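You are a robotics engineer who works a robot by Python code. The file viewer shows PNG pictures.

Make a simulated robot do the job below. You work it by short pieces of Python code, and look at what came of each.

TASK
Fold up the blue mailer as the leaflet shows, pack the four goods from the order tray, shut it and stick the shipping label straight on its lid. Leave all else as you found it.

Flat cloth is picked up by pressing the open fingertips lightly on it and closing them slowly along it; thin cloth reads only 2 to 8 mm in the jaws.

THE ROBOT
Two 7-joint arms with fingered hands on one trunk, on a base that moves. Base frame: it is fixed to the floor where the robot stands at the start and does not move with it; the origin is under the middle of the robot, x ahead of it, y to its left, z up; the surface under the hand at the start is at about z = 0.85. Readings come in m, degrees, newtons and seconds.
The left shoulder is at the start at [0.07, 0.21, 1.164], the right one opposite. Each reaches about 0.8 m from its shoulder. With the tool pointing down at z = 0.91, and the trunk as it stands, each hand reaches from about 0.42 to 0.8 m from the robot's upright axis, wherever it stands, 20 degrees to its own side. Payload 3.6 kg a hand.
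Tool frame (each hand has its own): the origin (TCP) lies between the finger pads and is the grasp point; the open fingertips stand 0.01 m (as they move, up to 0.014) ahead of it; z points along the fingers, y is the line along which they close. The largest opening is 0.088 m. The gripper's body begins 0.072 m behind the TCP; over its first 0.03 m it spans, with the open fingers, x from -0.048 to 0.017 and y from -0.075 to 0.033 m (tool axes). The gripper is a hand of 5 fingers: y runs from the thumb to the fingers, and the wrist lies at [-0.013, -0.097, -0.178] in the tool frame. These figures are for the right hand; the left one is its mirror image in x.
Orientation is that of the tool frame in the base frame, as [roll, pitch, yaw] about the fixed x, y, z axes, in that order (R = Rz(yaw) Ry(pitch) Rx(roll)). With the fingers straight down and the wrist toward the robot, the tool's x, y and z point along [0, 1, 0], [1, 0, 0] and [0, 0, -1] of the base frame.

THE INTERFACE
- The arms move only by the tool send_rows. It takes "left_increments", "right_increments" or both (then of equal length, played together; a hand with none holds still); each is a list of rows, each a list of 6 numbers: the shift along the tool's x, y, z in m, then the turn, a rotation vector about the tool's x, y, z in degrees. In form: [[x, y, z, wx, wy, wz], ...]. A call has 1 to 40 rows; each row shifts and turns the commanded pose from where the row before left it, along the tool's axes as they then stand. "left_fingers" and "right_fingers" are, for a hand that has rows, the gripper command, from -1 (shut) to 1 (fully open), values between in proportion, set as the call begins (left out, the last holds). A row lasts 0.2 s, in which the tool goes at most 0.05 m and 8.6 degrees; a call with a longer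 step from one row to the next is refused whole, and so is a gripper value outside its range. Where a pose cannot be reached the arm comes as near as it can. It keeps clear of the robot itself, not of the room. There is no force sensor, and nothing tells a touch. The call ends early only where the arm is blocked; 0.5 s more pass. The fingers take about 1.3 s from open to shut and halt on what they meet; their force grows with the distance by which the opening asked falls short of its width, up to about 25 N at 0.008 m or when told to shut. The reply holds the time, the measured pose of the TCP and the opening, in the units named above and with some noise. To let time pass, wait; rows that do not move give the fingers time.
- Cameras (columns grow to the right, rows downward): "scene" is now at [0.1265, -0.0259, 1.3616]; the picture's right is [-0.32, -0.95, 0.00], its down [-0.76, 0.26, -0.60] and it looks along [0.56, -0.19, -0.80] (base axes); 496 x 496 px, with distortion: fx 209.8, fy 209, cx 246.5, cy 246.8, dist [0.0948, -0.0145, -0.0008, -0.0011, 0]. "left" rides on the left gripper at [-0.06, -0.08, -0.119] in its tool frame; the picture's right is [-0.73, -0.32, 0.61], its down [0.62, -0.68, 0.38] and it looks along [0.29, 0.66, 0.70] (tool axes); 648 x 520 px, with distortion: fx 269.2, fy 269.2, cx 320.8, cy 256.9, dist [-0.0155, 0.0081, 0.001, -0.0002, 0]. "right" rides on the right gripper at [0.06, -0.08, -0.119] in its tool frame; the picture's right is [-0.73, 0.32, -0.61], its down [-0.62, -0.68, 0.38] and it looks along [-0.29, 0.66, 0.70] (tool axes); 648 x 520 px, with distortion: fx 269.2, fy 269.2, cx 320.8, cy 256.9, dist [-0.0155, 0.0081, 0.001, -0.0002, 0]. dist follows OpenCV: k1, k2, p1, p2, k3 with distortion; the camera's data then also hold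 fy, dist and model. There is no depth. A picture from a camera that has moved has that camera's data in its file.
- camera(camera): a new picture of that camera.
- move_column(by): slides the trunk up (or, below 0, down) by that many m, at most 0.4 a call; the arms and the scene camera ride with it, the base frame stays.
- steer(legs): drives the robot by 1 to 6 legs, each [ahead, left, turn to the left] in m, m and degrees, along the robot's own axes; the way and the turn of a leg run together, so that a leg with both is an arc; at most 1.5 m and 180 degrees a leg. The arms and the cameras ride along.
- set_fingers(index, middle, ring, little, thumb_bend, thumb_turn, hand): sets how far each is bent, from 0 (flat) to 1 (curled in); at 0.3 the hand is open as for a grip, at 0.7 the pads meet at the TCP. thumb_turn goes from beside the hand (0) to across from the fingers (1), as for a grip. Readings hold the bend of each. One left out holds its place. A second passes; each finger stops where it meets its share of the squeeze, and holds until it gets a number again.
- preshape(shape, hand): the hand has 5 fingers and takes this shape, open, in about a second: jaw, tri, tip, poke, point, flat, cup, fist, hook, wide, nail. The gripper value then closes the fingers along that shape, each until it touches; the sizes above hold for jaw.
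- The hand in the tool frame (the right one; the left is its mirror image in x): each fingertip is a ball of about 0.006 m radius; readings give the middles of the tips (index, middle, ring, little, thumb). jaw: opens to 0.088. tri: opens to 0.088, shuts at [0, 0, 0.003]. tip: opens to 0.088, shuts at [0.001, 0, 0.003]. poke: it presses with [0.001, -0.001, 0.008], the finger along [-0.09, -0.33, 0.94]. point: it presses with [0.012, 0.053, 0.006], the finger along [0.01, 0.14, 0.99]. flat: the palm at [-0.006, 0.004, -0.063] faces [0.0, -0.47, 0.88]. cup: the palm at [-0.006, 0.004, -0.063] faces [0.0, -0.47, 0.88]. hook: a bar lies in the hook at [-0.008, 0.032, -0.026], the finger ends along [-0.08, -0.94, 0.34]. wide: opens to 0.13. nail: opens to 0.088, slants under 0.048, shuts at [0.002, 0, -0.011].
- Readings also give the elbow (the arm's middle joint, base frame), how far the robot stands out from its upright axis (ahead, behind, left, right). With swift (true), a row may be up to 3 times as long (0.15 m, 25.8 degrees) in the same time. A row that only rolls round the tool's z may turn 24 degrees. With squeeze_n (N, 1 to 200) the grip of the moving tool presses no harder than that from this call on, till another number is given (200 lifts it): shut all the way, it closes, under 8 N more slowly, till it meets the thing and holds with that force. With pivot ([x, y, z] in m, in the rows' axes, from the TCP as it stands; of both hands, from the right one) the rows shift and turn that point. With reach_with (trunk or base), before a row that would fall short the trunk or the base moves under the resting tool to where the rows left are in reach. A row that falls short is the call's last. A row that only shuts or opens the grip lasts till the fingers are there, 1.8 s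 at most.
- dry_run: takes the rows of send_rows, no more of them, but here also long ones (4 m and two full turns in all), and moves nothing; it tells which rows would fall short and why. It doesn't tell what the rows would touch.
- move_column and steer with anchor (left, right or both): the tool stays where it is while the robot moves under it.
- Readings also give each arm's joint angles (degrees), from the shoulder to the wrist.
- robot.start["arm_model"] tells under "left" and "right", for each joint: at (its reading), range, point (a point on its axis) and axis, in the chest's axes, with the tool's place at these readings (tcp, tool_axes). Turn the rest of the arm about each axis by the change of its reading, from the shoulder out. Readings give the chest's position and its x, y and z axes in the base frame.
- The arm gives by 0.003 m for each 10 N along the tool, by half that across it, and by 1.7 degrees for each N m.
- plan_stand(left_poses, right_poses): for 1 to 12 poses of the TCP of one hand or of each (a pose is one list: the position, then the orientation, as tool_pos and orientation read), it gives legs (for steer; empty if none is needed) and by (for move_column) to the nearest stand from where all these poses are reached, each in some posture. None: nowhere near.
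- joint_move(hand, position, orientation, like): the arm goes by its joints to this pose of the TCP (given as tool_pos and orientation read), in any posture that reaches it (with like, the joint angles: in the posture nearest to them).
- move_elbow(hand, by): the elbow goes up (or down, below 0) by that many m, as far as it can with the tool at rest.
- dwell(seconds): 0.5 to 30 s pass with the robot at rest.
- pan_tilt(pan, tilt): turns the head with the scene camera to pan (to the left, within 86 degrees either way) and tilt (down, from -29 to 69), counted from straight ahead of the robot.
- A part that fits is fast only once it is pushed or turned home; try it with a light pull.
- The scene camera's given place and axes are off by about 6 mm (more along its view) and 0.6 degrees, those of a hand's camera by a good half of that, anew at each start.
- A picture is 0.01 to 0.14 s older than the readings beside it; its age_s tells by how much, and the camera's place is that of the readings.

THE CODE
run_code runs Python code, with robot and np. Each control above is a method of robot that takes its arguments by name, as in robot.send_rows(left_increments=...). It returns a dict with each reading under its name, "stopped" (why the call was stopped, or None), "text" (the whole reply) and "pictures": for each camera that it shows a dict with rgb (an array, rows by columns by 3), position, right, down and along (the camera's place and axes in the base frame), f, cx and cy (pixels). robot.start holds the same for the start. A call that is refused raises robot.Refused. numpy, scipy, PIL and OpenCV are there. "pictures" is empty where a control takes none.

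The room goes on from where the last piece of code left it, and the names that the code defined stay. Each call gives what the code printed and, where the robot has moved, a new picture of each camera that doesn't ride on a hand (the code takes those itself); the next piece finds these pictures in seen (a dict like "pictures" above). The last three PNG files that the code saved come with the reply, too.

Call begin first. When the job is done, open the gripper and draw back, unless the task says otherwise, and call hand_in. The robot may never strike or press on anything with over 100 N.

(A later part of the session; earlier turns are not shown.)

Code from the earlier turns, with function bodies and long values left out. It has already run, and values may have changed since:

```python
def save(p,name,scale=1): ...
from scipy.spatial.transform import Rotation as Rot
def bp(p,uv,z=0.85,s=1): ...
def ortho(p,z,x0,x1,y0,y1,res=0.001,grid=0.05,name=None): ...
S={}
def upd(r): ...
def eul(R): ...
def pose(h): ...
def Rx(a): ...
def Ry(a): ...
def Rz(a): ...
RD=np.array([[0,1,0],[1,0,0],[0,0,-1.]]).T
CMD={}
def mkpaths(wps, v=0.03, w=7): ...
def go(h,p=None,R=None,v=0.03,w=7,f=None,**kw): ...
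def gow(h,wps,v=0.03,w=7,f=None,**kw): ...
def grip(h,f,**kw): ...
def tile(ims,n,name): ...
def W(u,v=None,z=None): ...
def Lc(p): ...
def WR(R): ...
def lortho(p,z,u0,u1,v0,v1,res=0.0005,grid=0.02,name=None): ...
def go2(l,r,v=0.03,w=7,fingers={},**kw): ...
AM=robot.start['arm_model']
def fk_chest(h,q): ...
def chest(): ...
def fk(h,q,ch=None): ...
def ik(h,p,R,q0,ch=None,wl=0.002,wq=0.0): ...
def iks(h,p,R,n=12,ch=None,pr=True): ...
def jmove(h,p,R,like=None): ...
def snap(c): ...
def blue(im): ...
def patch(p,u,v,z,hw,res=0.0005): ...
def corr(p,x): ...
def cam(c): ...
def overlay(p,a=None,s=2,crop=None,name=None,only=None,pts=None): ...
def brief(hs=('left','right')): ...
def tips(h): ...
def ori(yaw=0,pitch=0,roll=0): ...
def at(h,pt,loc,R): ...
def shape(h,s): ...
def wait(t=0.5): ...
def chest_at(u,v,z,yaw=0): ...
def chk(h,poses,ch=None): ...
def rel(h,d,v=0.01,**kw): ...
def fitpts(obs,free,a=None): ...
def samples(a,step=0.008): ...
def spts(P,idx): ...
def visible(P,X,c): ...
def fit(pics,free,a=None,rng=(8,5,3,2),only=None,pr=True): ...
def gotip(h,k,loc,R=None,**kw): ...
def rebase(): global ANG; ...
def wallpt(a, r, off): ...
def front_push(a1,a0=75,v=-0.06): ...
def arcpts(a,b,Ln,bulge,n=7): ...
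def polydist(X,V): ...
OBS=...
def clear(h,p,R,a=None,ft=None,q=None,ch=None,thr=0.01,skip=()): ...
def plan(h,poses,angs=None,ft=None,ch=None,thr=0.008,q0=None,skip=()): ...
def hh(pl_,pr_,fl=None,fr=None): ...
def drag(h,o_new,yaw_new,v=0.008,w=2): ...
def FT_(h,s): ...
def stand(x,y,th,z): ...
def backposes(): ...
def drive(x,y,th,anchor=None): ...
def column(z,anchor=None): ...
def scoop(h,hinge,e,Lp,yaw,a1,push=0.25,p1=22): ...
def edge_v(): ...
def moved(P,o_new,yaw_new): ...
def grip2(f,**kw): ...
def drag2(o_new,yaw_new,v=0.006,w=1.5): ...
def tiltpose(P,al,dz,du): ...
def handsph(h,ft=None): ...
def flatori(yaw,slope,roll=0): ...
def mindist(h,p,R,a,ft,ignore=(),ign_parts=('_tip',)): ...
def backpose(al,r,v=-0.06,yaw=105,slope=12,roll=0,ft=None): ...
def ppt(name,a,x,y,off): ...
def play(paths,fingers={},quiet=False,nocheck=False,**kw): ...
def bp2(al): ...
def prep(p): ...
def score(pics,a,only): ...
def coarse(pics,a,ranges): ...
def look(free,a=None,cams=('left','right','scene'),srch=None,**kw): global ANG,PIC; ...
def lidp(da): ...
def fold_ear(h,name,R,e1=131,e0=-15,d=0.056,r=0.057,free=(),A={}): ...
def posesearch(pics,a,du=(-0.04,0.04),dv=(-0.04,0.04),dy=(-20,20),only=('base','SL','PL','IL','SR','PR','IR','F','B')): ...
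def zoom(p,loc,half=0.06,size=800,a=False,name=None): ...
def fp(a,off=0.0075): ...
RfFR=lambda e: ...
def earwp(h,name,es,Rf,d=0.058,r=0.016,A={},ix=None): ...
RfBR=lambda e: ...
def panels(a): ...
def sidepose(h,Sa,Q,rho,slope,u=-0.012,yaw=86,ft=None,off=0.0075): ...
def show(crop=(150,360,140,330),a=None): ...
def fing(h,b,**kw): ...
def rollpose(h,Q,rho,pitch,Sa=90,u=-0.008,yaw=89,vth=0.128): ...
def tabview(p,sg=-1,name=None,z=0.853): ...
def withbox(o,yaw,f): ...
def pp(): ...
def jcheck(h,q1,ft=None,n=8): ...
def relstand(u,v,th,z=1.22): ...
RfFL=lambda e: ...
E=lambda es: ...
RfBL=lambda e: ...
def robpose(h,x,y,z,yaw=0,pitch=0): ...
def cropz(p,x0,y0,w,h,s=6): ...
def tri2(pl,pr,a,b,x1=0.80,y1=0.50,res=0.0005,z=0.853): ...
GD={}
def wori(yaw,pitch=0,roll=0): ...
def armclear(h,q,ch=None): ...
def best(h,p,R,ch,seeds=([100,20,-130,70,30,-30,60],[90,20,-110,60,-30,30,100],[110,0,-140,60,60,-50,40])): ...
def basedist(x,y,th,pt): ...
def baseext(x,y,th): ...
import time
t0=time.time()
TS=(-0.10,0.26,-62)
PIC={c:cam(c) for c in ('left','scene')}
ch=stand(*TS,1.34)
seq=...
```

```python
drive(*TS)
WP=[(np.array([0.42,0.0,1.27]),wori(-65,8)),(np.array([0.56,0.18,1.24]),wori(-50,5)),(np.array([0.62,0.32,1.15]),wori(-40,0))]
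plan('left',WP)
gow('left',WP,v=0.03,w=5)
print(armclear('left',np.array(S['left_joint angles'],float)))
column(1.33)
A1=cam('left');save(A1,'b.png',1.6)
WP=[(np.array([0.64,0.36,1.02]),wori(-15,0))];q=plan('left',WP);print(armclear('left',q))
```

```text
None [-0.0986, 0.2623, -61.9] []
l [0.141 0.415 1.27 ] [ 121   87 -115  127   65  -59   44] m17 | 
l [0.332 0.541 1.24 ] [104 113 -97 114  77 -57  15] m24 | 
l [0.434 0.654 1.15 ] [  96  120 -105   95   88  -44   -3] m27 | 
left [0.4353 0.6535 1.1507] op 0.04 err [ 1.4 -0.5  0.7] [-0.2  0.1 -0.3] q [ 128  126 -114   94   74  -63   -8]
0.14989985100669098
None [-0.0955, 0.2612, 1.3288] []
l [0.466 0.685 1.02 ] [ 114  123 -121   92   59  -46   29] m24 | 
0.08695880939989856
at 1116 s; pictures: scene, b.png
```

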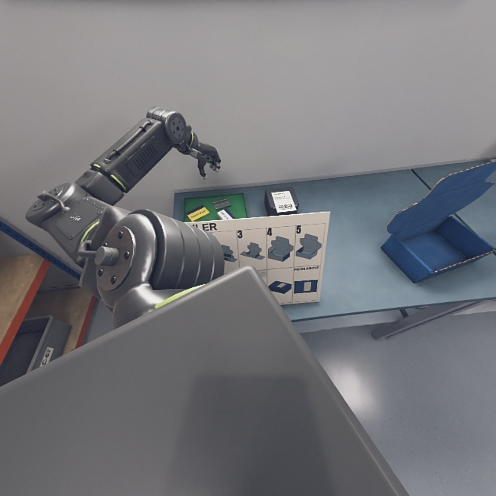

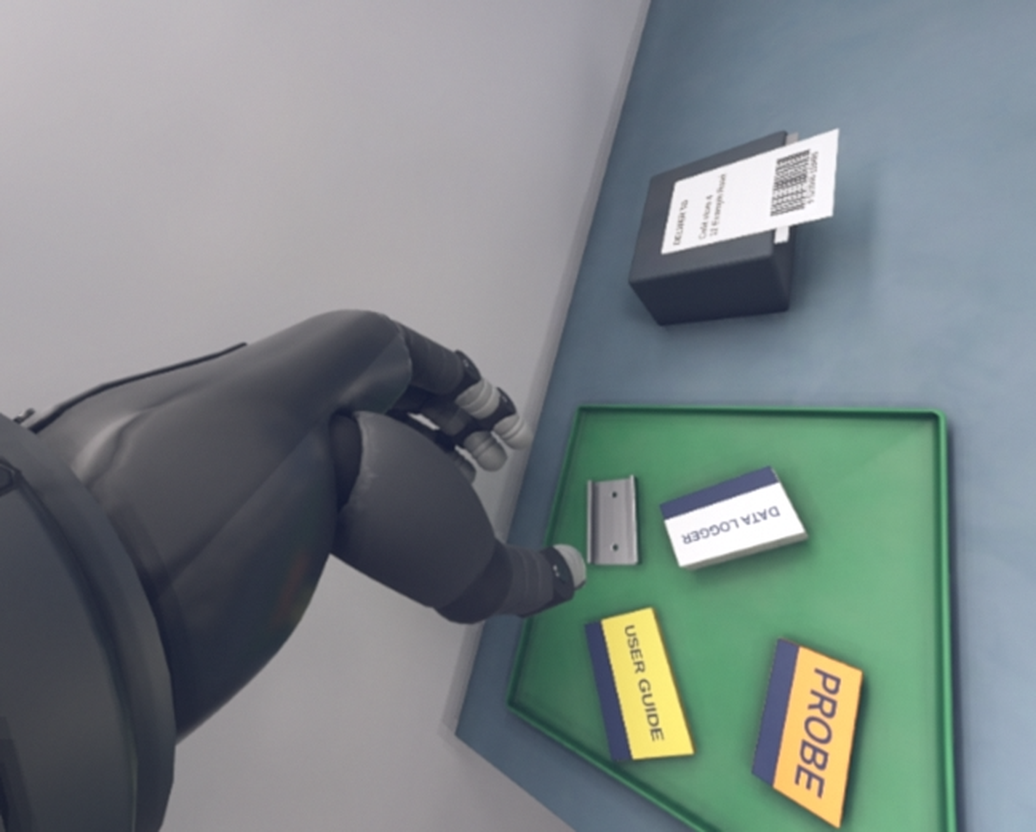

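```python
WP=[(np.array([0.68,0.44,0.98]),wori(-10,0))];q=plan('left',WP);print(armclear('left',q))
gow('left',WP,v=0.025,w=5);wait(0.5);A2=cam('left');print(armclear('left',np.array(S['left_joint angles'],float)))
WP=[(np.array([0.66,0.32,0.97]),wori(15,0))];q=plan('left',WP);print(armclear('left',q))
gow('left',WP,v=0.025,w=5);wait(0.5);A3=cam('left');print(armclear('left',np.array(S['left_joint angles'],float)))
save(A2,'b.png',1.6);save(A3,'c.png',1.6)
tile([ortho(p,0.853,0.48,0.80,0.17,0.50,res=0.0005,grid=0.05) for p in (A1,A2,A3)],3,'a.png')
print([np.round(p['position'],3) for p in (A1,A2,A3)])
```

```text
l [0.529 0.748 0.98 ] [ 128  124 -127   70   66  -43   10] m20 | 
0.08303187278817298
left [0.529  0.7485 0.9828] op 0.04 err [-0.3  0.2  2.8] [ 0.1 -0.4  0.1] q [ 135  128 -124   71   61  -48    6]
0.07133695558874376
l [0.472 0.641 0.97 ] [ 150  124 -147   86   29  -67   64] m0 | arm/leaflet:12
0.01251026943040661
left [0.4699 0.6408 0.9705] op 0.04 err [-1.8 -0.3  0.5] [ 0.1 -0.1  0.3] q [ 152  127 -145   87   26  -69   61]
0.0015856294138072227
[array([0.526, 0.324, 1.196]), array([0.594, 0.393, 1.095]), array([0.603, 0.241, 1.085])]
at 1121 s; pictures: scene, b.png, c.png, a.png
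```

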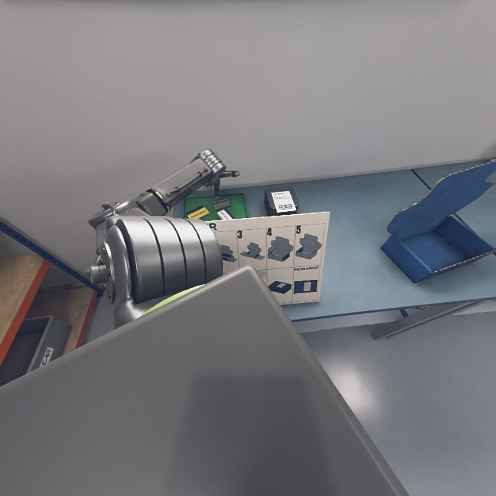

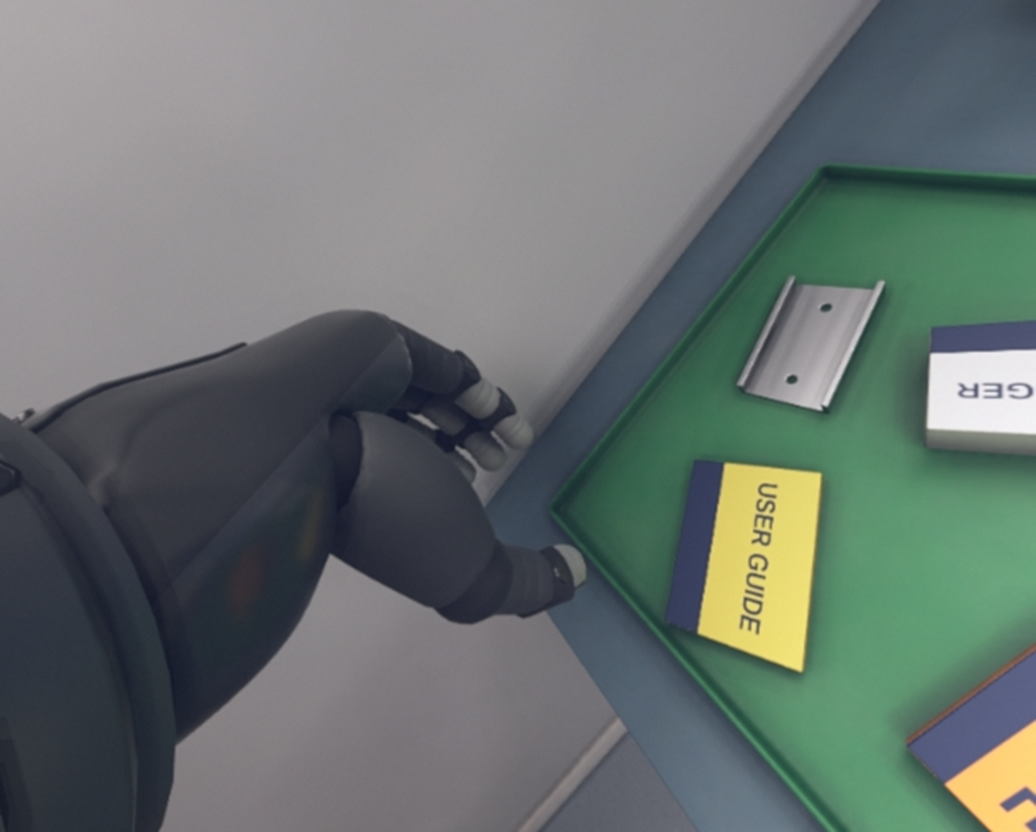

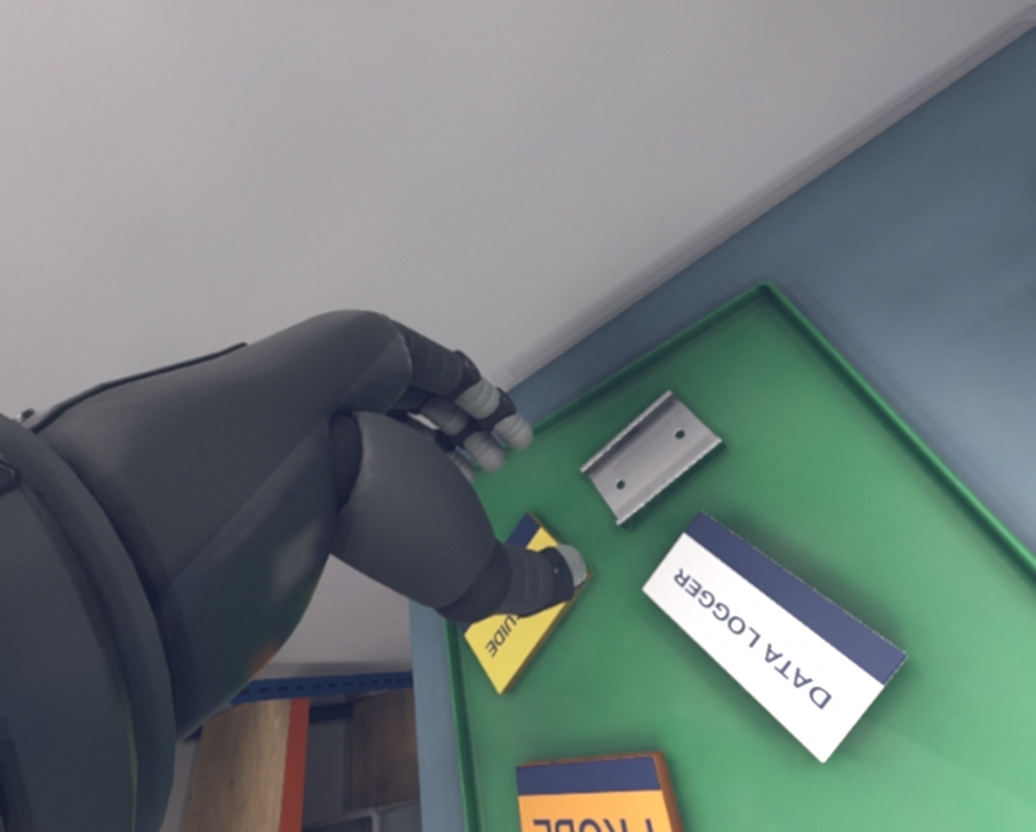

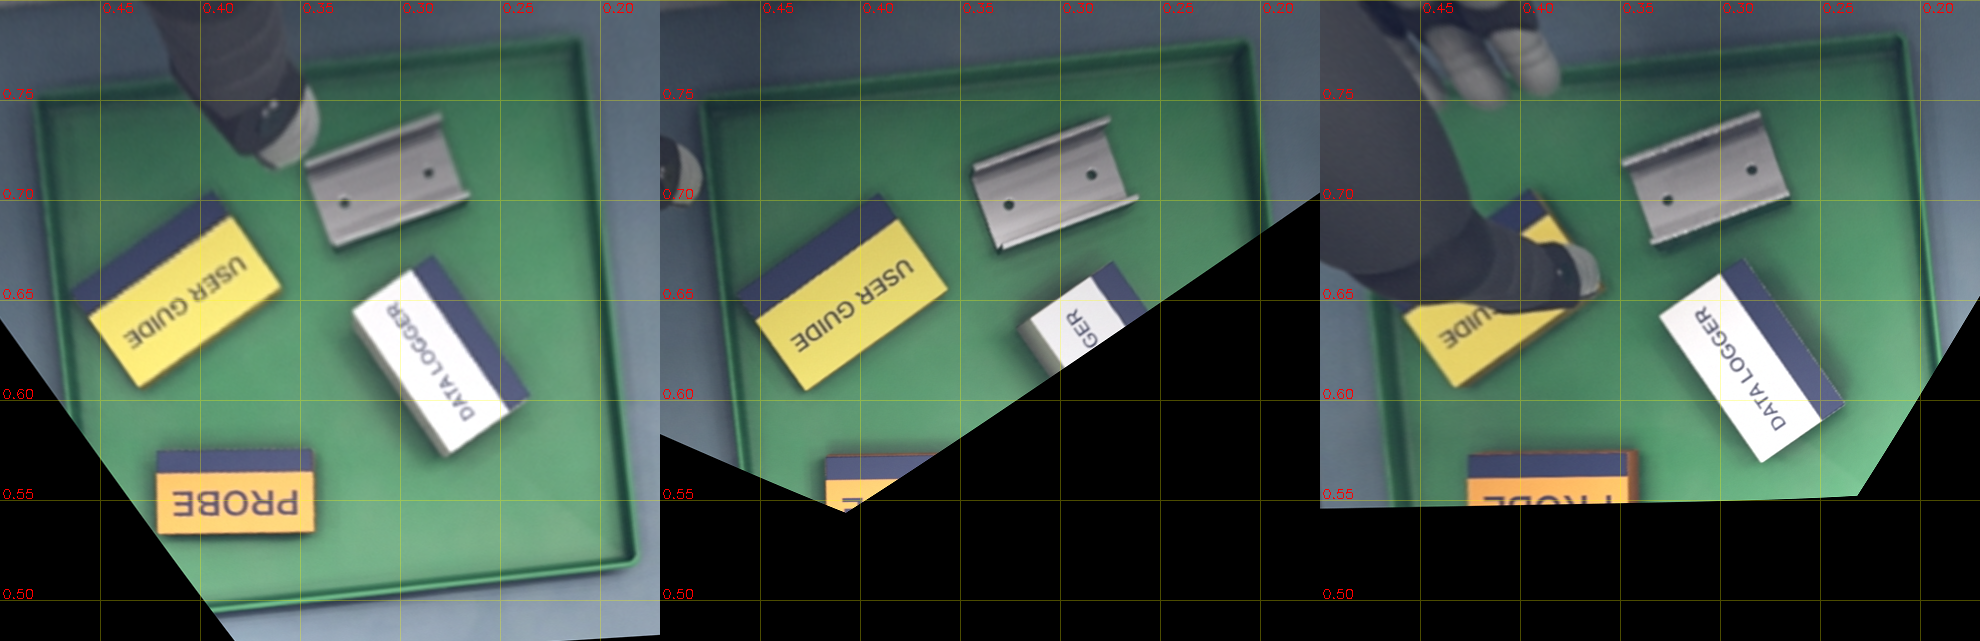

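```python
print(np.round(fk('left',np.array(S['left_joint angles'],float))[2],3),S['left_elbow'])
gow('left',[(np.array([0.68,0.44,0.98]),wori(-10,0))],v=0.02,w=4);print(armclear('left',np.array(S['left_joint angles'],float)),S['left_elbow'])
print(AM['left']['range'])
def t3(pa,pb,a,b): return tri2(pa,pb,a,b)
print('holes',t3(A2,A3,(349,205),(348,200)),t3(A2,A3,(431,175),(432,170)))
print('flange',t3(A2,A3,(313,166),(302,161)),t3(A2,A3,(478,198),(470,196)))
print('guide',t3(A2,A3,(146,391),(135,387)),t3(A2,A3,(220,193),(209,188)))
print('logger',t3(A2,A3,(370,318),(339,317)),t3(A2,A3,(452,262),(424,259)))
print('probe',t3(A2,A3,(165,457),(148,454)))
print('rim',t3(A2,A3,(588,40),(586,35)))
for k in ('guide','bracket'):
    g=GD[k];print(k);o=iks('left',[g['c'][0],g['c'][1],0.865],wori(g['ang'],0),n=14,pr=False)
    for q,e,m in o: print(np.round(q),round(m),round(armclear('left',q),3),np.round(fk('left',q)[2][3],2))
```

```text
[[0.063 0.269 1.328]
 [0.123 0.301 1.328]
 [0.175 0.359 1.279]
 [0.32  0.474 1.166]
 [0.408 0.434 1.15 ]
 [0.561 0.309 1.148]
 [0.593 0.317 1.104]] [0.3198, 0.4734, 1.1706]
left [0.5288 0.7473 0.9801] op 0.04 err [-0.5 -1.   0.1] [ 0.1 -0.4  0.2] q [ 134  128 -125   71   61  -47    7]
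0.07067682002806927 [0.296, 0.518, 1.2027]
[[-66.0, 170.0], [-23.0, 147.0], [-147.0, 147.0], [2.0, 144.0], [-164.0, 164.0], [-81.0, 81.0], [-172.0, 172.0]]
holes [0.69847006 0.32557609 0.85366771] [0.7140504  0.28401299 0.85238469]
flange [0.71423005 0.34504614 0.86096919] [0.69879076 0.26432297 0.85924806]
guide [0.60527669 0.42596177 0.86082283] [0.70135026 0.39011115 0.86059925]
logger [0.63734216 0.32204778 0.87477941] [0.66370961 0.28384643 0.87315302]
probe [0.57360871 0.41632282 0.8651721 ]
rim [0.77932646 0.20745948 0.85549432]
guide
[ -6.  83. -48.  66.  49. -38. 116.] 43 0.058 [0.39 0.43 1.27]
[ 47.  24. 111.  66. -49. -38.  -7.] 36 -0.041 [0.34 0.2  1.14]
[  17.   84.  -76.   66. -129.   36.  -61.] 35 0.063 [0.4  0.42 1.27]
[  -4.   83.  -52.   66. -131.   38.  -63.] 33 0.058 [0.4  0.43 1.27]
[ 29.  20.  90.  66. -36. -50.  11.] 31 -0.047 [0.3  0.25 1.08]
[ 15.  22.  74.  66. -24. -57.  26.] 24 -0.05 [0.28 0.3  1.07]
[ 64.  33. 131.  66. 122.  23. 151.] 16 0.014 [0.39 0.2  1.2 ]
[  19.   21.   79.   66.  152.   55. -158.] 12 -0.049 [0.29 0.28 1.07]
[ 162.  136. -147.   66.   12.  -61.   69.] 0 -0.027 [0.3  0.44 1.12]
bracket
[ 29.  72. -71.  50.  52. -35.  89.] 46 0.049 [0.4  0.38 1.23]
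[ 14.  69. -44.  50.  45. -39.  83.] 42 0.031 [0.39 0.39 1.21]
[ 42.  24.  92.  50. -43. -40.  -1.] 41 -0.047 [0.34 0.22 1.13]
[  26.   72.  -66.   50. -129.   35.  -92.] 35 0.047 [0.4  0.38 1.22]
[ 32.  25.  76.  50. -32. -46.  10.] 35 -0.049 [0.33 0.25 1.11]
[ 24.  28.  63.  50. -22. -50.  19.] 31 -0.05 [0.32 0.28 1.1 ]
[ 62.  30. 125.  50. 113.  24. 158.] 14 0.008 [0.38 0.19 1.19]
[  27.   27.   68.   50.  154.   48. -164.] 8 -0.05 [0.33 0.26 1.1 ]
at 1123 s; pictures: scene
```

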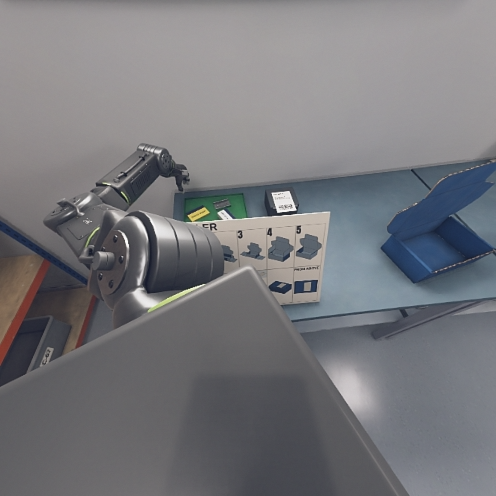

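```python
def qL(): return np.array(S['left_joint angles'],float)
def gsafe(wps,v=0.025,w=5,seg=2,lo=0.04,stop=0.022,f=None):
    pa=mkpaths({'left':wps},v,w)['left']
    for i in range(0,len(pa),seg):
        play({'left':pa[i:i+seg]},{} if (f is None or i) else {'left':f},quiet=True)
        c=armclear('left',qL())
        if c<lo:
            upd(robot.move_elbow(hand='left',by=0.04));c2=armclear('left',qL());print('elbow up',round(c,3),round(c2,3),np.round(qL()))
            if c2<stop: brief(['left']);raise RuntimeError('too near leaflet')
    brief(['left']);print('clear %.3f'%armclear('left',qL()),S['left_elbow'],np.round(pose('left')[0],4))
upd(robot.move_elbow(hand='left',by=0.18));print(qL(),S['left_elbow'],armclear('left',qL()))
GD['guide']['c']=np.array([0.6533,0.408,0.861]);GD['bracket']['c']=np.array([0.7063,0.3047,0.860])
g=GD['guide']
gsafe([(np.array([g['c'][0],g['c'][1],0.93]),wori(g['ang'],0))])
```

```text
[  52.1  105.2 -108.2   71.4  120.    -6.8    6.6] [0.3672, 0.4853, 1.358] 0.13495696411620287
DRY: left hand would fall short: row 2 (row 2: joint 1, 5 at its end (1 is at the shoulder); short by 0.005 m and 2.0 degrees; another posture of the arm reaches the last pose; with reach_with the robot looks for a place from which the rows are in reach)
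left fingertips at the last pose, as now bent (base frame): [[0.683, 0.422, 0.938], [0.677, 0.434, 0.938], [0.67, 0.447, 0.941], [0.667, 0.458, 0.952], [0.633, 0.403, 0.939]]
Traceback (most recent call last):
  File "code165", line 14, in <module>
    gsafe([(np.array([g['c'][0],g['c'][1],0.93]),wori(g['ang'],0))])
    ~~~~~^^^^^^^^^^^^^^^^^^^^^^^^^^^^^^^^^^^^^^^^^^^^^^^^^^^^^^^^^^^
  File "code165", line 5, in gsafe
    play({'left':pa[i:i+seg]},{} if (f is None or i) else {'left':f},quiet=True)
    ~~~~^^^^^^^^^^^^^^^^^^^^^^^^^^^^^^^^^^^^^^^^^^^^^^^^^^^^^^^^^^^^^^^^^^^^^^^^
  File "code74", line 7, in play
    if not r['text'].startswith('every row is in reach'): print('DRY:',r['text'][:700]);raise RuntimeError('dry run failed')
                                                                                        ^^^^^^^^^^^^^^^^^^^^^^^^^^^^^^^^^^^^
RuntimeError: dry run failed
at 1128 s; pictures: scene
```

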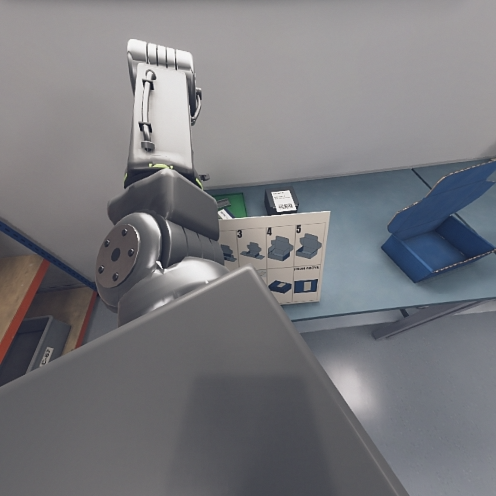

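```python
brief(['left']);print(S['left_elbow'],armclear('left',qL()),pose('left')[0],eul(pose('left')[1]))
p_,R_=CMD['left']
o=iks('left',p_,R_,n=20,pr=False)
for q,e,m in o: print(np.round(q),round(m),round(armclear('left',q),3),np.round(fk('left',q)[2][3],2))
```

```text
left [0.5055 0.735  0.951 ] op 0.04 err [-2.5 -0.2  1. ] [ 0.  -0.1  0.2] q [-56 117 -43  80 163  13  30]
[0.4229, 0.3361, 1.3773] 0.12014557937114001 [0.6617 0.4198 0.951 ] [179.9, -1.2722218725854067e-14, 107.30000000000001]
[ 21. 101. -82.  79.  48. -23. 110.] 46 0.11 [0.39 0.45 1.36]
[  23.  101.  -84.   79. -132.   24.  -71.] 32 0.11 [0.39 0.45 1.35]
[ 75.  35. 121.  79. 135.  42. 117.] 26 0.067 [0.4  0.2  1.25]
[ 54.  27. 107.  79. -35. -56. -42.] 25 -0.011 [0.36 0.2  1.17]
[ -45.   54.   44.   79. -144.   55. -122.] 20 0.042 [0.3  0.51 1.2 ]
[-33.  46.  48.  79.  28. -61.  46.] 20 0.014 [0.29 0.49 1.15]
[ 42.  24.  98.  79. -27. -62. -30.] 19 -0.041 [0.34 0.22 1.12]
[ -58.  118.  -42.   79.  -21.  -12. -144.] 8 0.121 [0.43 0.33 1.37]
[-61. 119. -42.  79. 151.  13.  47.] 5 0.121 [0.43 0.32 1.37]
at 1128 s; pictures: none, as the robot has not moved
```

```python
T=(np.array([0.655,0.415,0.99]),wori(25,0))
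q1,e,m=ik('left',T[0],T[1],np.array([15,98,-75,79,48,-28,110.]),None,wq=0.0002);print(q1,e,m)
q0=qL();ok=True
for t in np.linspace(0,1,9):
    q=q0+(q1-q0)*t;p,R,_=fk('left',q);c=armclear('left',q);print(np.round(p,3),round(c,3));ok&=(c>0.05 and p[2]>0.93 and p[0]<0.74)
if ok: jmove('left',*T,like=q1);print(S['left_elbow'],armclear('left',qL()))
```

```text
[ 15.8612004  107.42203228 -74.53791812  87.0780952   54.78740604
 -31.30176485 111.44089715] 0.0001895798440539612 39.57796772097292
[0.663 0.423 0.95 ] 0.12
[0.652 0.412 0.957] 0.128
[0.641 0.408 0.962] 0.133
[0.632 0.408 0.967] 0.136
[0.625 0.411 0.97 ] 0.137
[0.623 0.415 0.973] 0.136
[0.627 0.418 0.976] 0.134
[0.638 0.419 0.981] 0.131
[0.655 0.415 0.99 ] 0.128
None
left [0.4985 0.7326 0.9898] op 0.04 err [ 0.9 -0.  -0.2] [0.1 0.3 0.2] q [ 15 107 -75  87  55 -30 112]
[0.3827, 0.452, 1.3914] 0.12889571829826002
at 1131 s; pictures: scene
```

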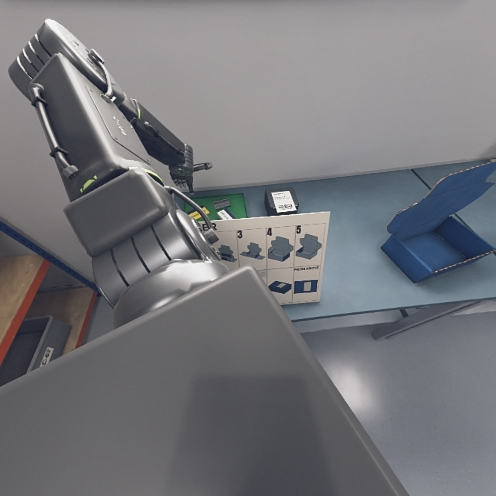

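```python
shape('left','tri');grip('left',0.65,squeeze_n=8)
g=GD['guide'];Rg=wori(g['ang'],0)
gsafe([(np.array([g['c'][0],g['c'][1],0.93]),Rg),(np.array([g['c'][0],g['c'][1],0.89]),Rg)],v=0.015,w=4)
def wtips(h):
    P,R=pose(h);return np.array(S[h+'_fingertips'])@R.T+P
print(np.round(wtips('left'),4))
p=cam('left');save(p,'b.png',1.6);ortho(p,0.861,0.58,0.74,0.33,0.49,res=0.00025,grid=0.02,name='a.png')
```

```text
left [0.4929 0.7254 0.8901] op 0.0725 err [-0.8 -1.2  0.1] [-0.1 -0.1 -0. ] q [ 15  89 -74  72  51 -37 120]
clear 0.078 [0.3985, 0.4301, 1.303] [0.6529 0.4066 0.8901]
[[0.6916 0.4245 0.8862]
 [0.6826 0.4365 0.8872]
 [0.6362 0.4196 0.9359]
 [0.6294 0.4275 0.9419]
 [0.6174 0.3816 0.8881]]
at 1137 s; pictures: scene, b.png, a.png
```

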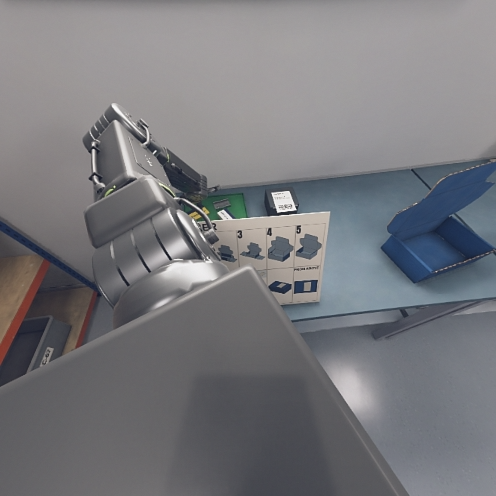

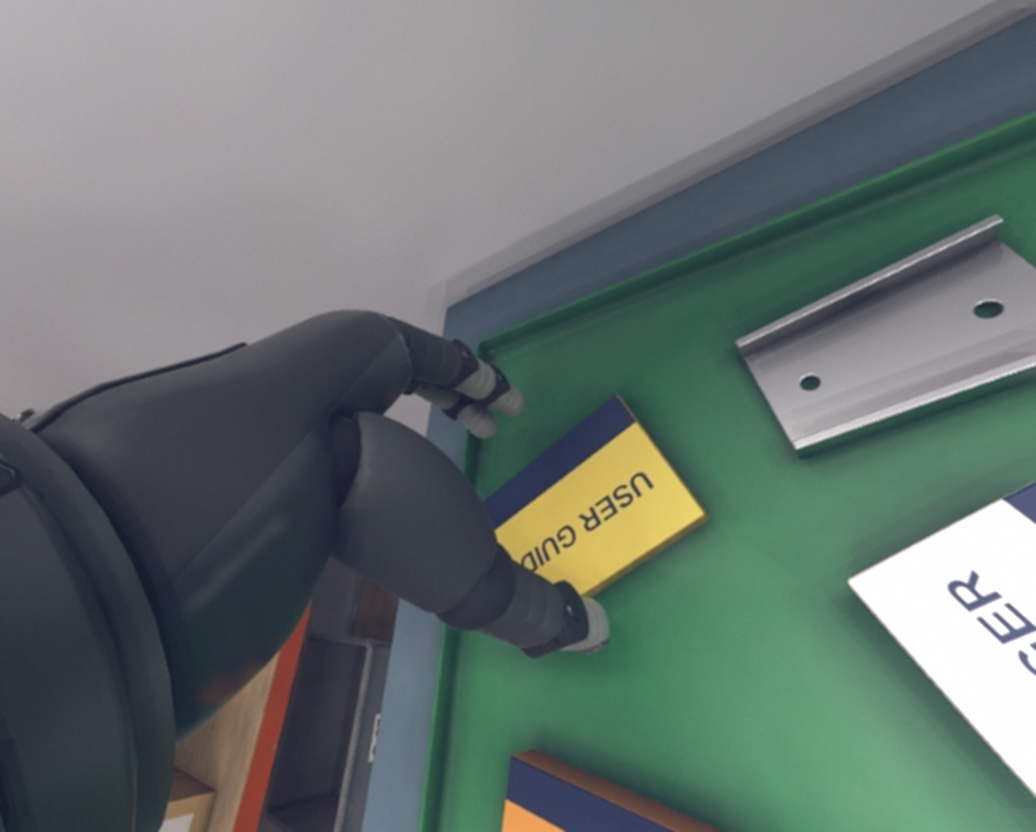

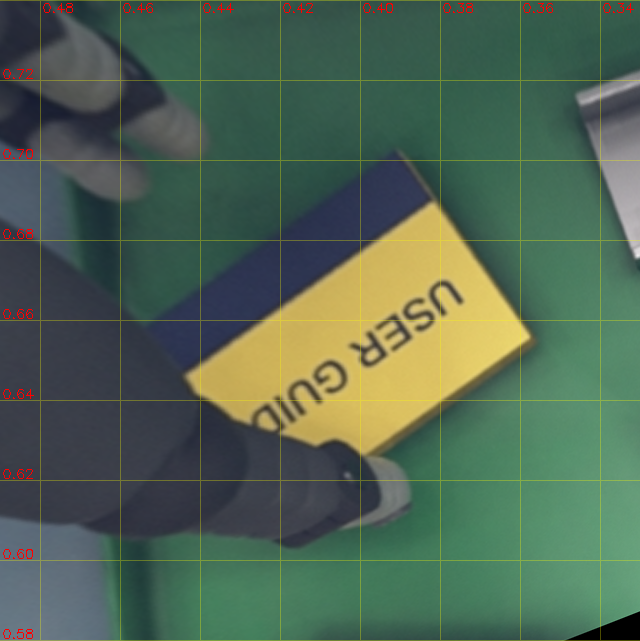

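```python
c=np.array([0.6545,0.409]);
for z in (0.870,0.865,0.862,0.860):
    go('left',np.array([c[0],c[1],z]),Rg,v=0.006,quiet=True);print(z,np.round(pose('left')[0],4),np.round(wtips('left')[[0,1,4],2],4),round(armclear('left',qL()),3))
grip('left',-1,squeeze_n=8);wait(0.5);print(S['left_opening'],np.round(pose('left')[0],4),np.round(wtips('left')[[0,1,4]],4).tolist())
save(cam('left'),'a.png',1.4)
go('left',np.array([c[0],c[1],0.89]),Rg,v=0.006,quiet=True);print(S['left_opening'])
save(cam('left'),'b.png',1.4)
```

```text
0.87 [0.6544 0.4088 0.8698] [0.8659 0.8669 0.8678] 0.067
0.865 [0.6555 0.4087 0.8656] [0.8617 0.8627 0.8636] 0.065
0.862 [0.6544 0.4078 0.8637] [0.8599 0.8609 0.8616] 0.062
0.86 [0.6555 0.4089 0.8625] [0.8587 0.8597 0.8603] 0.061
0.0563 [0.6555 0.4088 0.8628] [[0.6883, 0.4237, 0.8599], [0.6819, 0.4358, 0.8599], [0.6295, 0.3898, 0.8608]]
0.0532
at 1143 s; pictures: scene, a.png, b.png
```

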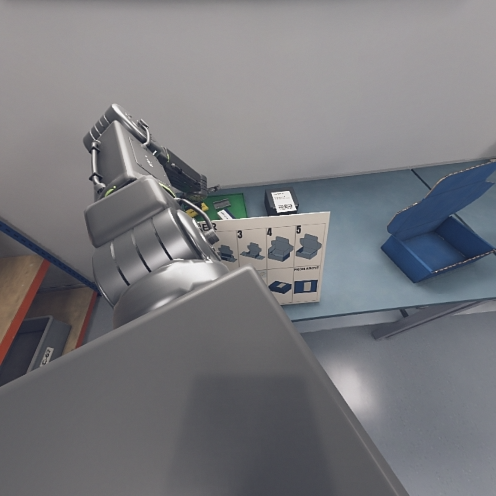

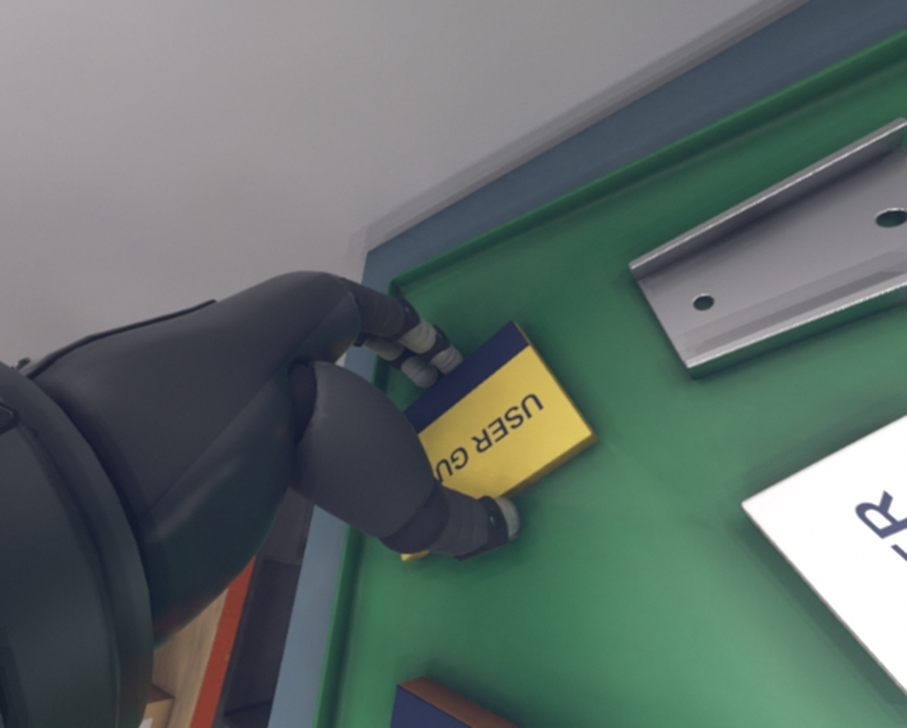

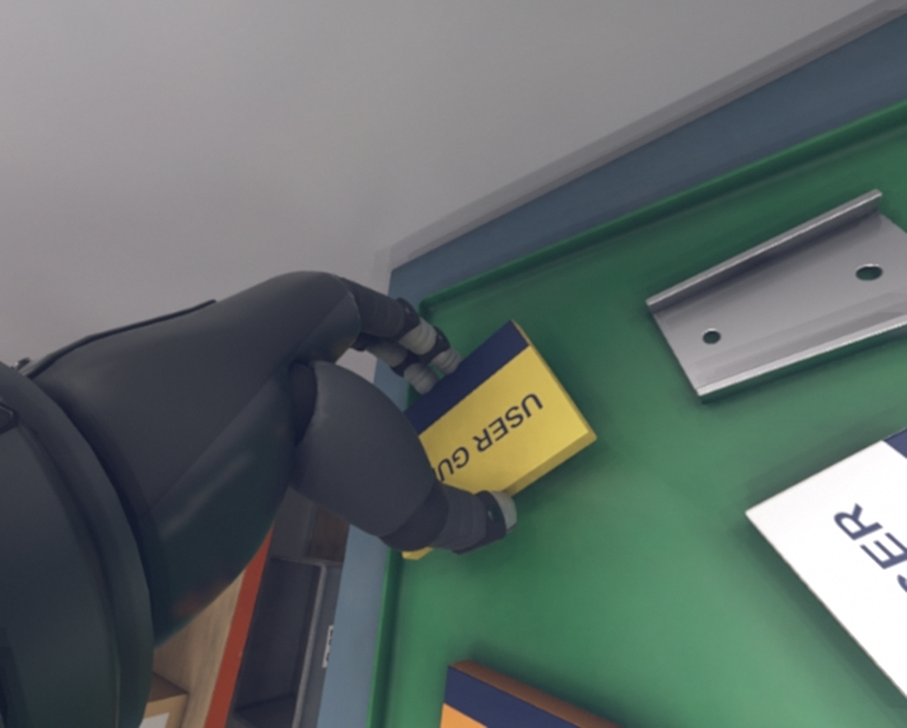

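```python
gsafe([(np.array([0.65,0.40,0.96]),wori(25,0))],v=0.015,w=4)
column(1.399)
gsafe([(np.array([0.63,0.35,1.12]),wori(-15,0)),(np.array([0.58,0.22,1.23]),wori(-45,0)),(np.array([0.46,0.02,1.25]),wori(-70,2))],v=0.025,w=4,seg=4)
print(S['left_opening'])
PK=robpose('right',0.42,-0.42,1.20,-5,12);plan('right',[PK]);go('right',*PK,v=0.025,w=5)
PSD=(-0.06,-0.28,-18);ch=stand(*PSD,1.399);print(baseext(*PSD),basedist(*PSD,(0.32,-0.66)))
FT_L=np.array(S['left_fingertips'])
plan('left',[(W(-0.04,0.03,1.22),ori(-75,2)),(W(0.0,0.0,1.05),ori(-80,0)),(W(0.015,0,0.95),ori(-86,0)),(W(0.015,0.0,0.863),ori(-88,0))],ft=FT_L,ch=ch,thr=0.03)
```

```text
left [0.4884 0.7198 0.9602] op 0.0532 err [ 0.3 -0.2  0.2] [0.2 0.3 0. ] q [ 14 102 -73  85  50 -33 116]
clear 0.111 [0.3888, 0.4447, 1.3687] [0.6504 0.3999 0.9602]
None [-0.0955, 0.2597, 1.3971] []
left [0.1848 0.4235 1.252 ] op 0.0533 err [-1.  2.  2.] [-0.4 -0.4 -0. ] q [-15 147 -20 118  39   5  97]
clear 0.258 [0.3186, 0.2987, 1.6328] [0.4584 0.0216 1.252 ]
0.0533
r [-0.612  0.348  1.2  ] [  99  108 -107  130   52  -44   42] m14 | 
right [-0.6139  0.348   1.1999] op 0.0857 err [-2.3 -0.1 -0.1] [ 0.2 -0.4  0.2] q [ 115  110 -118  130   54  -49   37]
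0.2258312421424015 0.23094993981457432
l [-0.04  0.03  1.22] [-66 147  63 124  60 -44  69] ERR 0.013 m0 | 
l [0.   0.   1.05] [-66 147  37 118  24 -17  92] ERR 0.109 m0 | 
l [0.015 0.    0.95 ] [-66 147  28 116  -6 -13 113] ERR 0.178 m0 | wrist/T:15 palm/L:19 flange/T:23 flange/L:23 little/L:25
l [0.015 0.    0.863] [-66 147  23 117 -22 -13 126] ERR 0.248 m0 | index_tip/base:0 middle_tip/base:2 index_tip/table:2 thumb_tip/base:3 middle_tip/table:3 wrist/L:8 wrist/DL:9 index/base:12
at 1162 s; pictures: scene
```

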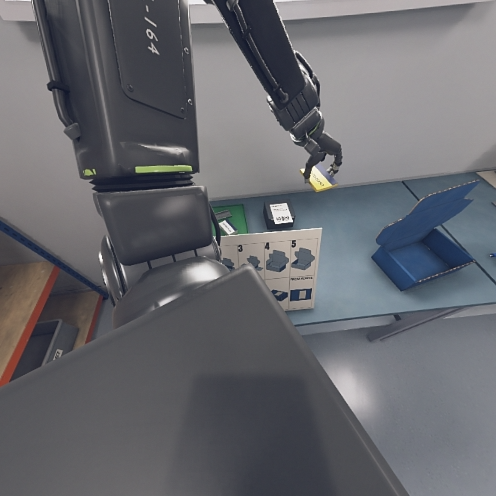

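```python
upd(robot.move_elbow(hand='left',by=-0.08));print(qL(),S['left_elbow'],S['left_opening'])
if qL()[0]>0:
    upd(robot.move_elbow(hand='left',by=-0.10));print(qL(),S['left_elbow'],S['left_opening'],armclear('left',qL()))
```

```text
[-14.7 144.7 -19.1 118.   10.2   4.1 124. ] [0.327, 0.3069, 1.6281] 0.0533
at 1164 s; pictures: scene
```

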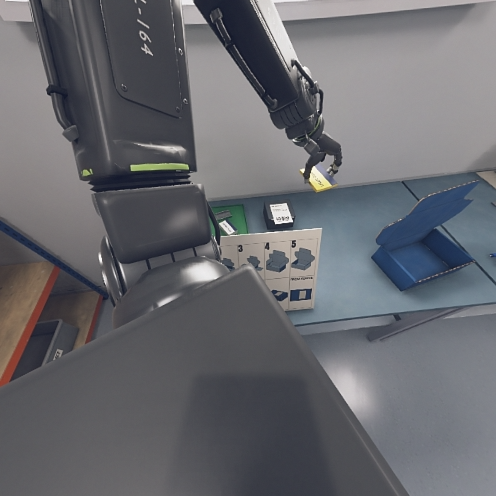

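```python
def selfmotion(h,q,sgn,n=60,step=5,ch=None):
    q=np.array(q,float);p0,R0,_=fk(h,q,ch);out=[q.copy()];prev=None
    def err(q):
        P,Q,_=fk(h,q,ch);return np.r_[P-p0,0.2*Rot.from_matrix(Q@R0.T).as_rotvec()]
    def jac(q): return np.array([(err(q+0.01*np.eye(7)[i])-err(q))/0.01 for i in range(7)]).T
    for i in range(n):
        v=np.linalg.svd(jac(q))[2][-1]
        if prev is None: v*=sgn*np.sign(v[0])
        elif v@prev<0: v=-v
        prev=v;q=q+step*v
        for _ in range(3): q=q-np.linalg.pinv(jac(q))@err(q)
        out.append(q.copy())
    return out
for sg in(1,-1):
    print(sg)
    for q in selfmotion('left',qL(),sg,n=70)[::7]: print(np.round(q),np.round(fk('left',q)[2][3],2))
```

```text
1
[-15. 145. -19. 118.  10.   4. 124.] [0.33 0.31 1.63]
[-14. 143. -18. 118. -15.   4. 148.] [0.33 0.32 1.63]
[-13. 141. -18. 118. -40.   5. 172.] [0.33 0.32 1.62]
[-12. 137. -16. 118. -66.   9. 195.] [0.34 0.34 1.61]
[ -6. 122. -10. 118. -87.  24. 208.] [0.37 0.38 1.55]
[ -1. 101.  -1. 118. -98.  47. 207.] [0.4  0.42 1.45]
[ -17.   91.   22.  118. -102.   57.  204.] [0.41 0.42 1.41]
[ -42.   91.   47.  118. -103.   57.  204.] [0.41 0.42 1.4 ]
[ -66.   91.   71.  118. -103.   58.  204.] [0.41 0.42 1.4 ]
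[ -91.   90.   96.  118. -103.   58.  204.] [0.41 0.42 1.4 ]
[-116.   91.  121.  118. -103.   58.  204.] [0.41 0.42 1.4 ]
-1
[-15. 145. -19. 118.  10.   4. 124.] [0.33 0.31 1.63]
[-15. 147. -20. 118.  35.   5. 100.] [0.32 0.3  1.63]
[-17. 150. -22. 118.  61.   8.  76.] [0.31 0.29 1.64]
[-23. 161. -27. 118.  84.  20.  60.] [0.28 0.24 1.65]
[-34. 179. -39. 118.  96.  42.  60.] [0.23 0.14 1.64]
[-49. 193. -54. 118. 105.  63.  65.] [0.19 0.07 1.58]
[-67. 202. -73. 118. 114.  82.  72.] [0.17 0.02 1.51]
[-87. 204. -92. 118. 125.  99.  81.] [ 0.17 -0.    1.42]
[-105.  201. -110.  118.  138.  112.   94.] [0.18 0.01 1.33]
[-120.  193. -126.  118.  156.  122.  110.] [0.21 0.04 1.26]
[-132.  182. -138.  118.  176.  126.  130.] [0.24 0.09 1.21]
at 1164 s; pictures: none, as the robot has not moved
```

```python
def jdev(h,q0,q1,ch=None):
    p0,R0,_=fk(h,q0,ch);p1,R1,_=fk(h,q1,ch);d=0;a=0;c=9;zmin=9
    for t in np.linspace(0,1,11):
        q=q0+(q1-q0)*t;p,R,_=fk(h,q,ch);d=max(d,np.linalg.norm(p-(p0+(p1-p0)*t)));a=max(a,np.degrees(np.arccos(min(1,-R[2,2]))));c=min(c,armclear(h,q,ch));zmin=min(zmin,p[2])
    return round(d,3),round(a),round(c,3),round(zmin,3)
T=CMD['left'];qs=[qL()]
for seed in([-1,101,-1,118,82,-47,27],[95,90,-95,118,75,-58,25]):
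    q,e,m=ik('left',T[0],T[1],np.array(seed,float),None,wl=0.0,wq=0.0002);print(np.round(q),round(e,4),jdev('left',qs[-1],q));qs.append(q)
print('direct',jdev('left',qs[0],qs[2]))
```

```text
[ -7. 103.   3. 117.  83. -45.  27.] 0.0004 (np.float64(0.053), 17, 0.249, np.float64(1.25))
[ 97.  88. -93. 116.  77. -58.  24.] 0.0001 (np.float64(0.037), 4, 0.228, np.float64(1.242))
direct (np.float64(0.176), 25, 0.229, np.float64(1.236))
at 1164 s; pictures: none, as the robot has not moved
```

```python
jmove('left',*T,like=qs[1]);jmove('left',*T,like=qs[2]);print(S['left_opening'])
if qL()[0]>60 and S['left_opening']>0.045:
    go('left',*robpose('left',0.55,0.20,1.25,-25,2),v=0.025,w=4)
    drive(-0.16,-0.05,-62)
    drive(-0.20,-0.18,-25)
    upd(robot.pan_tilt(pan=0,tilt=58))
    ch=stand(*PSD,1.399)
    plan('left',[(W(-0.06,0.05,1.22),ori(-70,2)),(W(-0.01,0.0,1.05),ori(-78,0)),(W(0.012,0,0.95),ori(-80,0)),(W(0.012,0.0,0.863),ori(-82,0))],ft=FT_L,ch=ch,thr=0.03)
    print(np.round(pose('left')[0],3),np.round(pose('right')[0],3),S['left_opening'])
```

```text
Traceback (most recent call last):
  File "code174", line 1, in <module>
    jmove('left',*T,like=qs[1]);jmove('left',*T,like=qs[2]);print(S['left_opening'])
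    ~~~~~^^^^^^^^^^^^^^^^^^^^^^
  File "code16", line 5, in jmove
    r=upd(robot.joint_move(**a));CMD[h]=(np.array(p,float),R);print(r['stopped']);brief([h])
          ~~~~~~~~~~~~~~~~^^^^^
Refused: it found no way there; nothing moved
at 1164 s; pictures: scene
```

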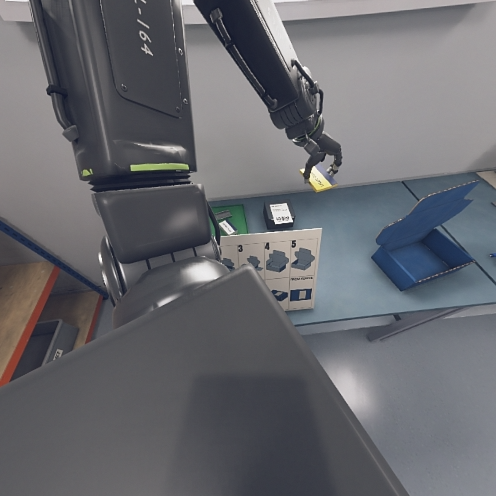

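```python
done=False
for dp,seed in(([0,0,0],[-6,125,-10,118,88,-20,33]),([0.02,0.03,0.0],[10,120,-25,112,80,-25,35]),([0.04,0.08,-0.01],[30,115,-45,110,75,-35,30])):
    T1=(T[0]+dp,T[1]);q,e,m=ik('left',T1[0],T1[1],np.array(seed,float),None,wl=0.0,wq=0.0002);print(np.round(q),round(e,4),jdev('left',qL(),q))
    try:
        jmove('left',*T1,like=q);done=True;break
    except robot.Refused as ex: print('refused',ex)
print(S['left_opening'],S['left_elbow'])
```

```text
[ -9. 123.  -8. 117.  94. -24.  28.] 0.0006 (np.float64(0.034), 11, 0.254, np.float64(1.25))
refused it found no way there; nothing moved
[  5. 112. -17. 116.  94. -33.  19.] 0.0011 (np.float64(0.055), 15, 0.258, np.float64(1.25))
refused it found no way there; nothing moved
[ 36. 108. -45. 115.  96. -38.   7.] 0.0013 (np.float64(0.097), 19, 0.256, np.float64(1.24))
refused it found no way there; nothing moved
0.0533 [0.327, 0.3069, 1.6281]
at 1164 s; pictures: scene
```

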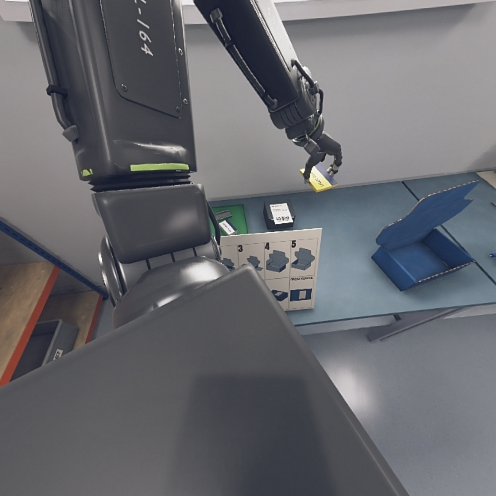

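```python
upd(robot.pan_tilt(pan=0,tilt=58))
p,R,_=fk('left',np.array([-12,135,-20,112,25,-18,105.]));print(np.round(p,3),eul(R),np.round(R[:,2],2))
go('left',p,R,v=0.02,w=3);print(S['left_elbow'])
upd(robot.move_elbow(hand='left',by=-0.10));print(qL(),S['left_elbow'],S['left_opening'],armclear('left',qL()))
```

```text
[0.572 0.039 1.281] [162.29102424064337, -10.51447575876224, 39.00354821343589] [ 0.33 -0.13 -0.94]
left [0.2972 0.406  1.283 ] op 0.0533 err [-0.8  2.3  2.2] [-0.1 -0.3 -0.3] q [-13 140 -23 113  11 -16 122]
[0.339, 0.3297, 1.6147]
[  0.8 115.3 -15.3 113.2  48.9 -32.1  63.7] [0.3794, 0.4069, 1.5245] 0.0534 0.2624671969890597
at 1169 s; pictures: scene
```

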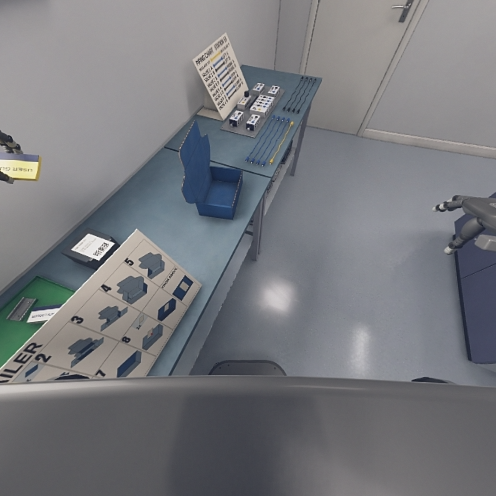

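```python
p=cam('scene');print('cabinet',[np.round(bp(p,uv,z),2) for uv in((456,255),(468,360)) for z in(0.0,0.8)])
upd(robot.move_elbow(hand='left',by=-0.10));print(qL(),S['left_elbow'],S['left_opening'],armclear('left',qL()))
T=(np.array([0.52,0.02,1.26]),wori(-62,6))
q,e,m=ik('left',T[0],T[1],np.array([100,88,-95,113,65,-50,35.]),None,wl=0.0,wq=0.0002);print(np.round(q),round(e,4),jdev('left',qL(),q))
try: jmove('left',*T,like=q)
except robot.Refused as ex: print('refused',ex)
print(S['left_opening'])
```

```text
cabinet [array([-1.1 , -1.46,  0.  ]), array([-0.57, -0.65,  0.8 ]), array([-1.18, -0.64,  0.  ]), array([-0.61, -0.24,  0.8 ])]
[ 28.1  96.2 -26.8 113.2  52.7 -48.9  42.4] [0.3958, 0.433, 1.4243] 0.0531 0.24795916897836306
[100.  88. -95. 109.  75. -55.  25.] 0.0005 (np.float64(0.015), 21, 0.224, np.float64(1.258))
None
left [0.2421 0.4029 1.261 ] op 0.0531 err [-0.5  0.7  1. ] [-0.   0.1  0.2] q [ 47  88 -41 109  74 -56  25]
0.0531
at 1173 s; pictures: scene
```

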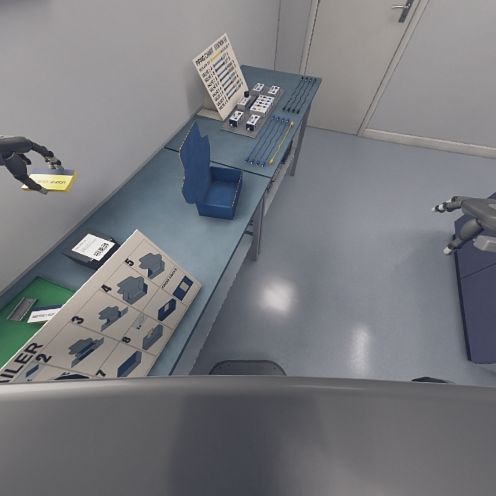

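```python
go('left',*robpose('left',0.55,0.22,1.25,-25,4),v=0.025,w=4);print(np.round(pose('left')[0],3),S['left_elbow'])
drive(-0.20,-0.15,-45)
drive(*PSD)
print(np.round(Lc(pose('left')[0]),3),np.round(pose('right')[0],3),S['left_opening'])
plan('left',[(W(-0.06,0.05,1.22),ori(-70,2)),(W(-0.01,0.0,1.05),ori(-78,0)),(W(0.012,0,0.95),ori(-80,0)),(W(0.012,0.0,0.863),ori(-82,0))],ft=FT_L,thr=0.03)
look(['du','dv','dyaw','B','L'],cams=('left','scene'))
overlay(PIC['scene'],s=2,name='a.png');overlay(PIC['left'],s=1.6,name='b.png')
```

```text
left [0.0379 0.3244 1.2511] op 0.0531 err [-3.1  0.8  1.1] [-0.1 -0.2 -0.1] q [ 63  58 -51 111  67 -71  22]
[ 0.351 -0.12   1.251] [0.42, 0.2648, 1.3301]
None [-0.2012, -0.146, -44.9] []
None [-0.0589, -0.2801, -18.6] []
[0.165 0.144 1.251] [ 0.204 -0.817  1.2  ] 0.0528
l [-0.06  0.05  1.22] [ 94  35 -95 130  55 -69  69] m12 | 
l [-0.01  0.    1.05] [  74   29 -101  102   43  -47   50] m34 | 
l [ 0.012 -0.     0.95 ] [ 60  25 -98  84  39 -36  39] m45 | palm/L:21 little/L:26 arm/T:28 wrist/T:29
l [ 0.012 -0.     0.863] [ 50  18 -96  64  42 -24  27] m41 | index_tip/base:0 middle_tip/base:2 index_tip/table:2 thumb_tip/base:3 middle_tip/table:3 index/base:12 middle/base:12 thumb/base:14
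{'du': -0.0012, 'dv': 0.0021, 'dyaw': 0.4, 'B': 89.9, 'L': -3.5} n 621 med 0.36
at 1182 s; pictures: scene, a.png, b.png
```

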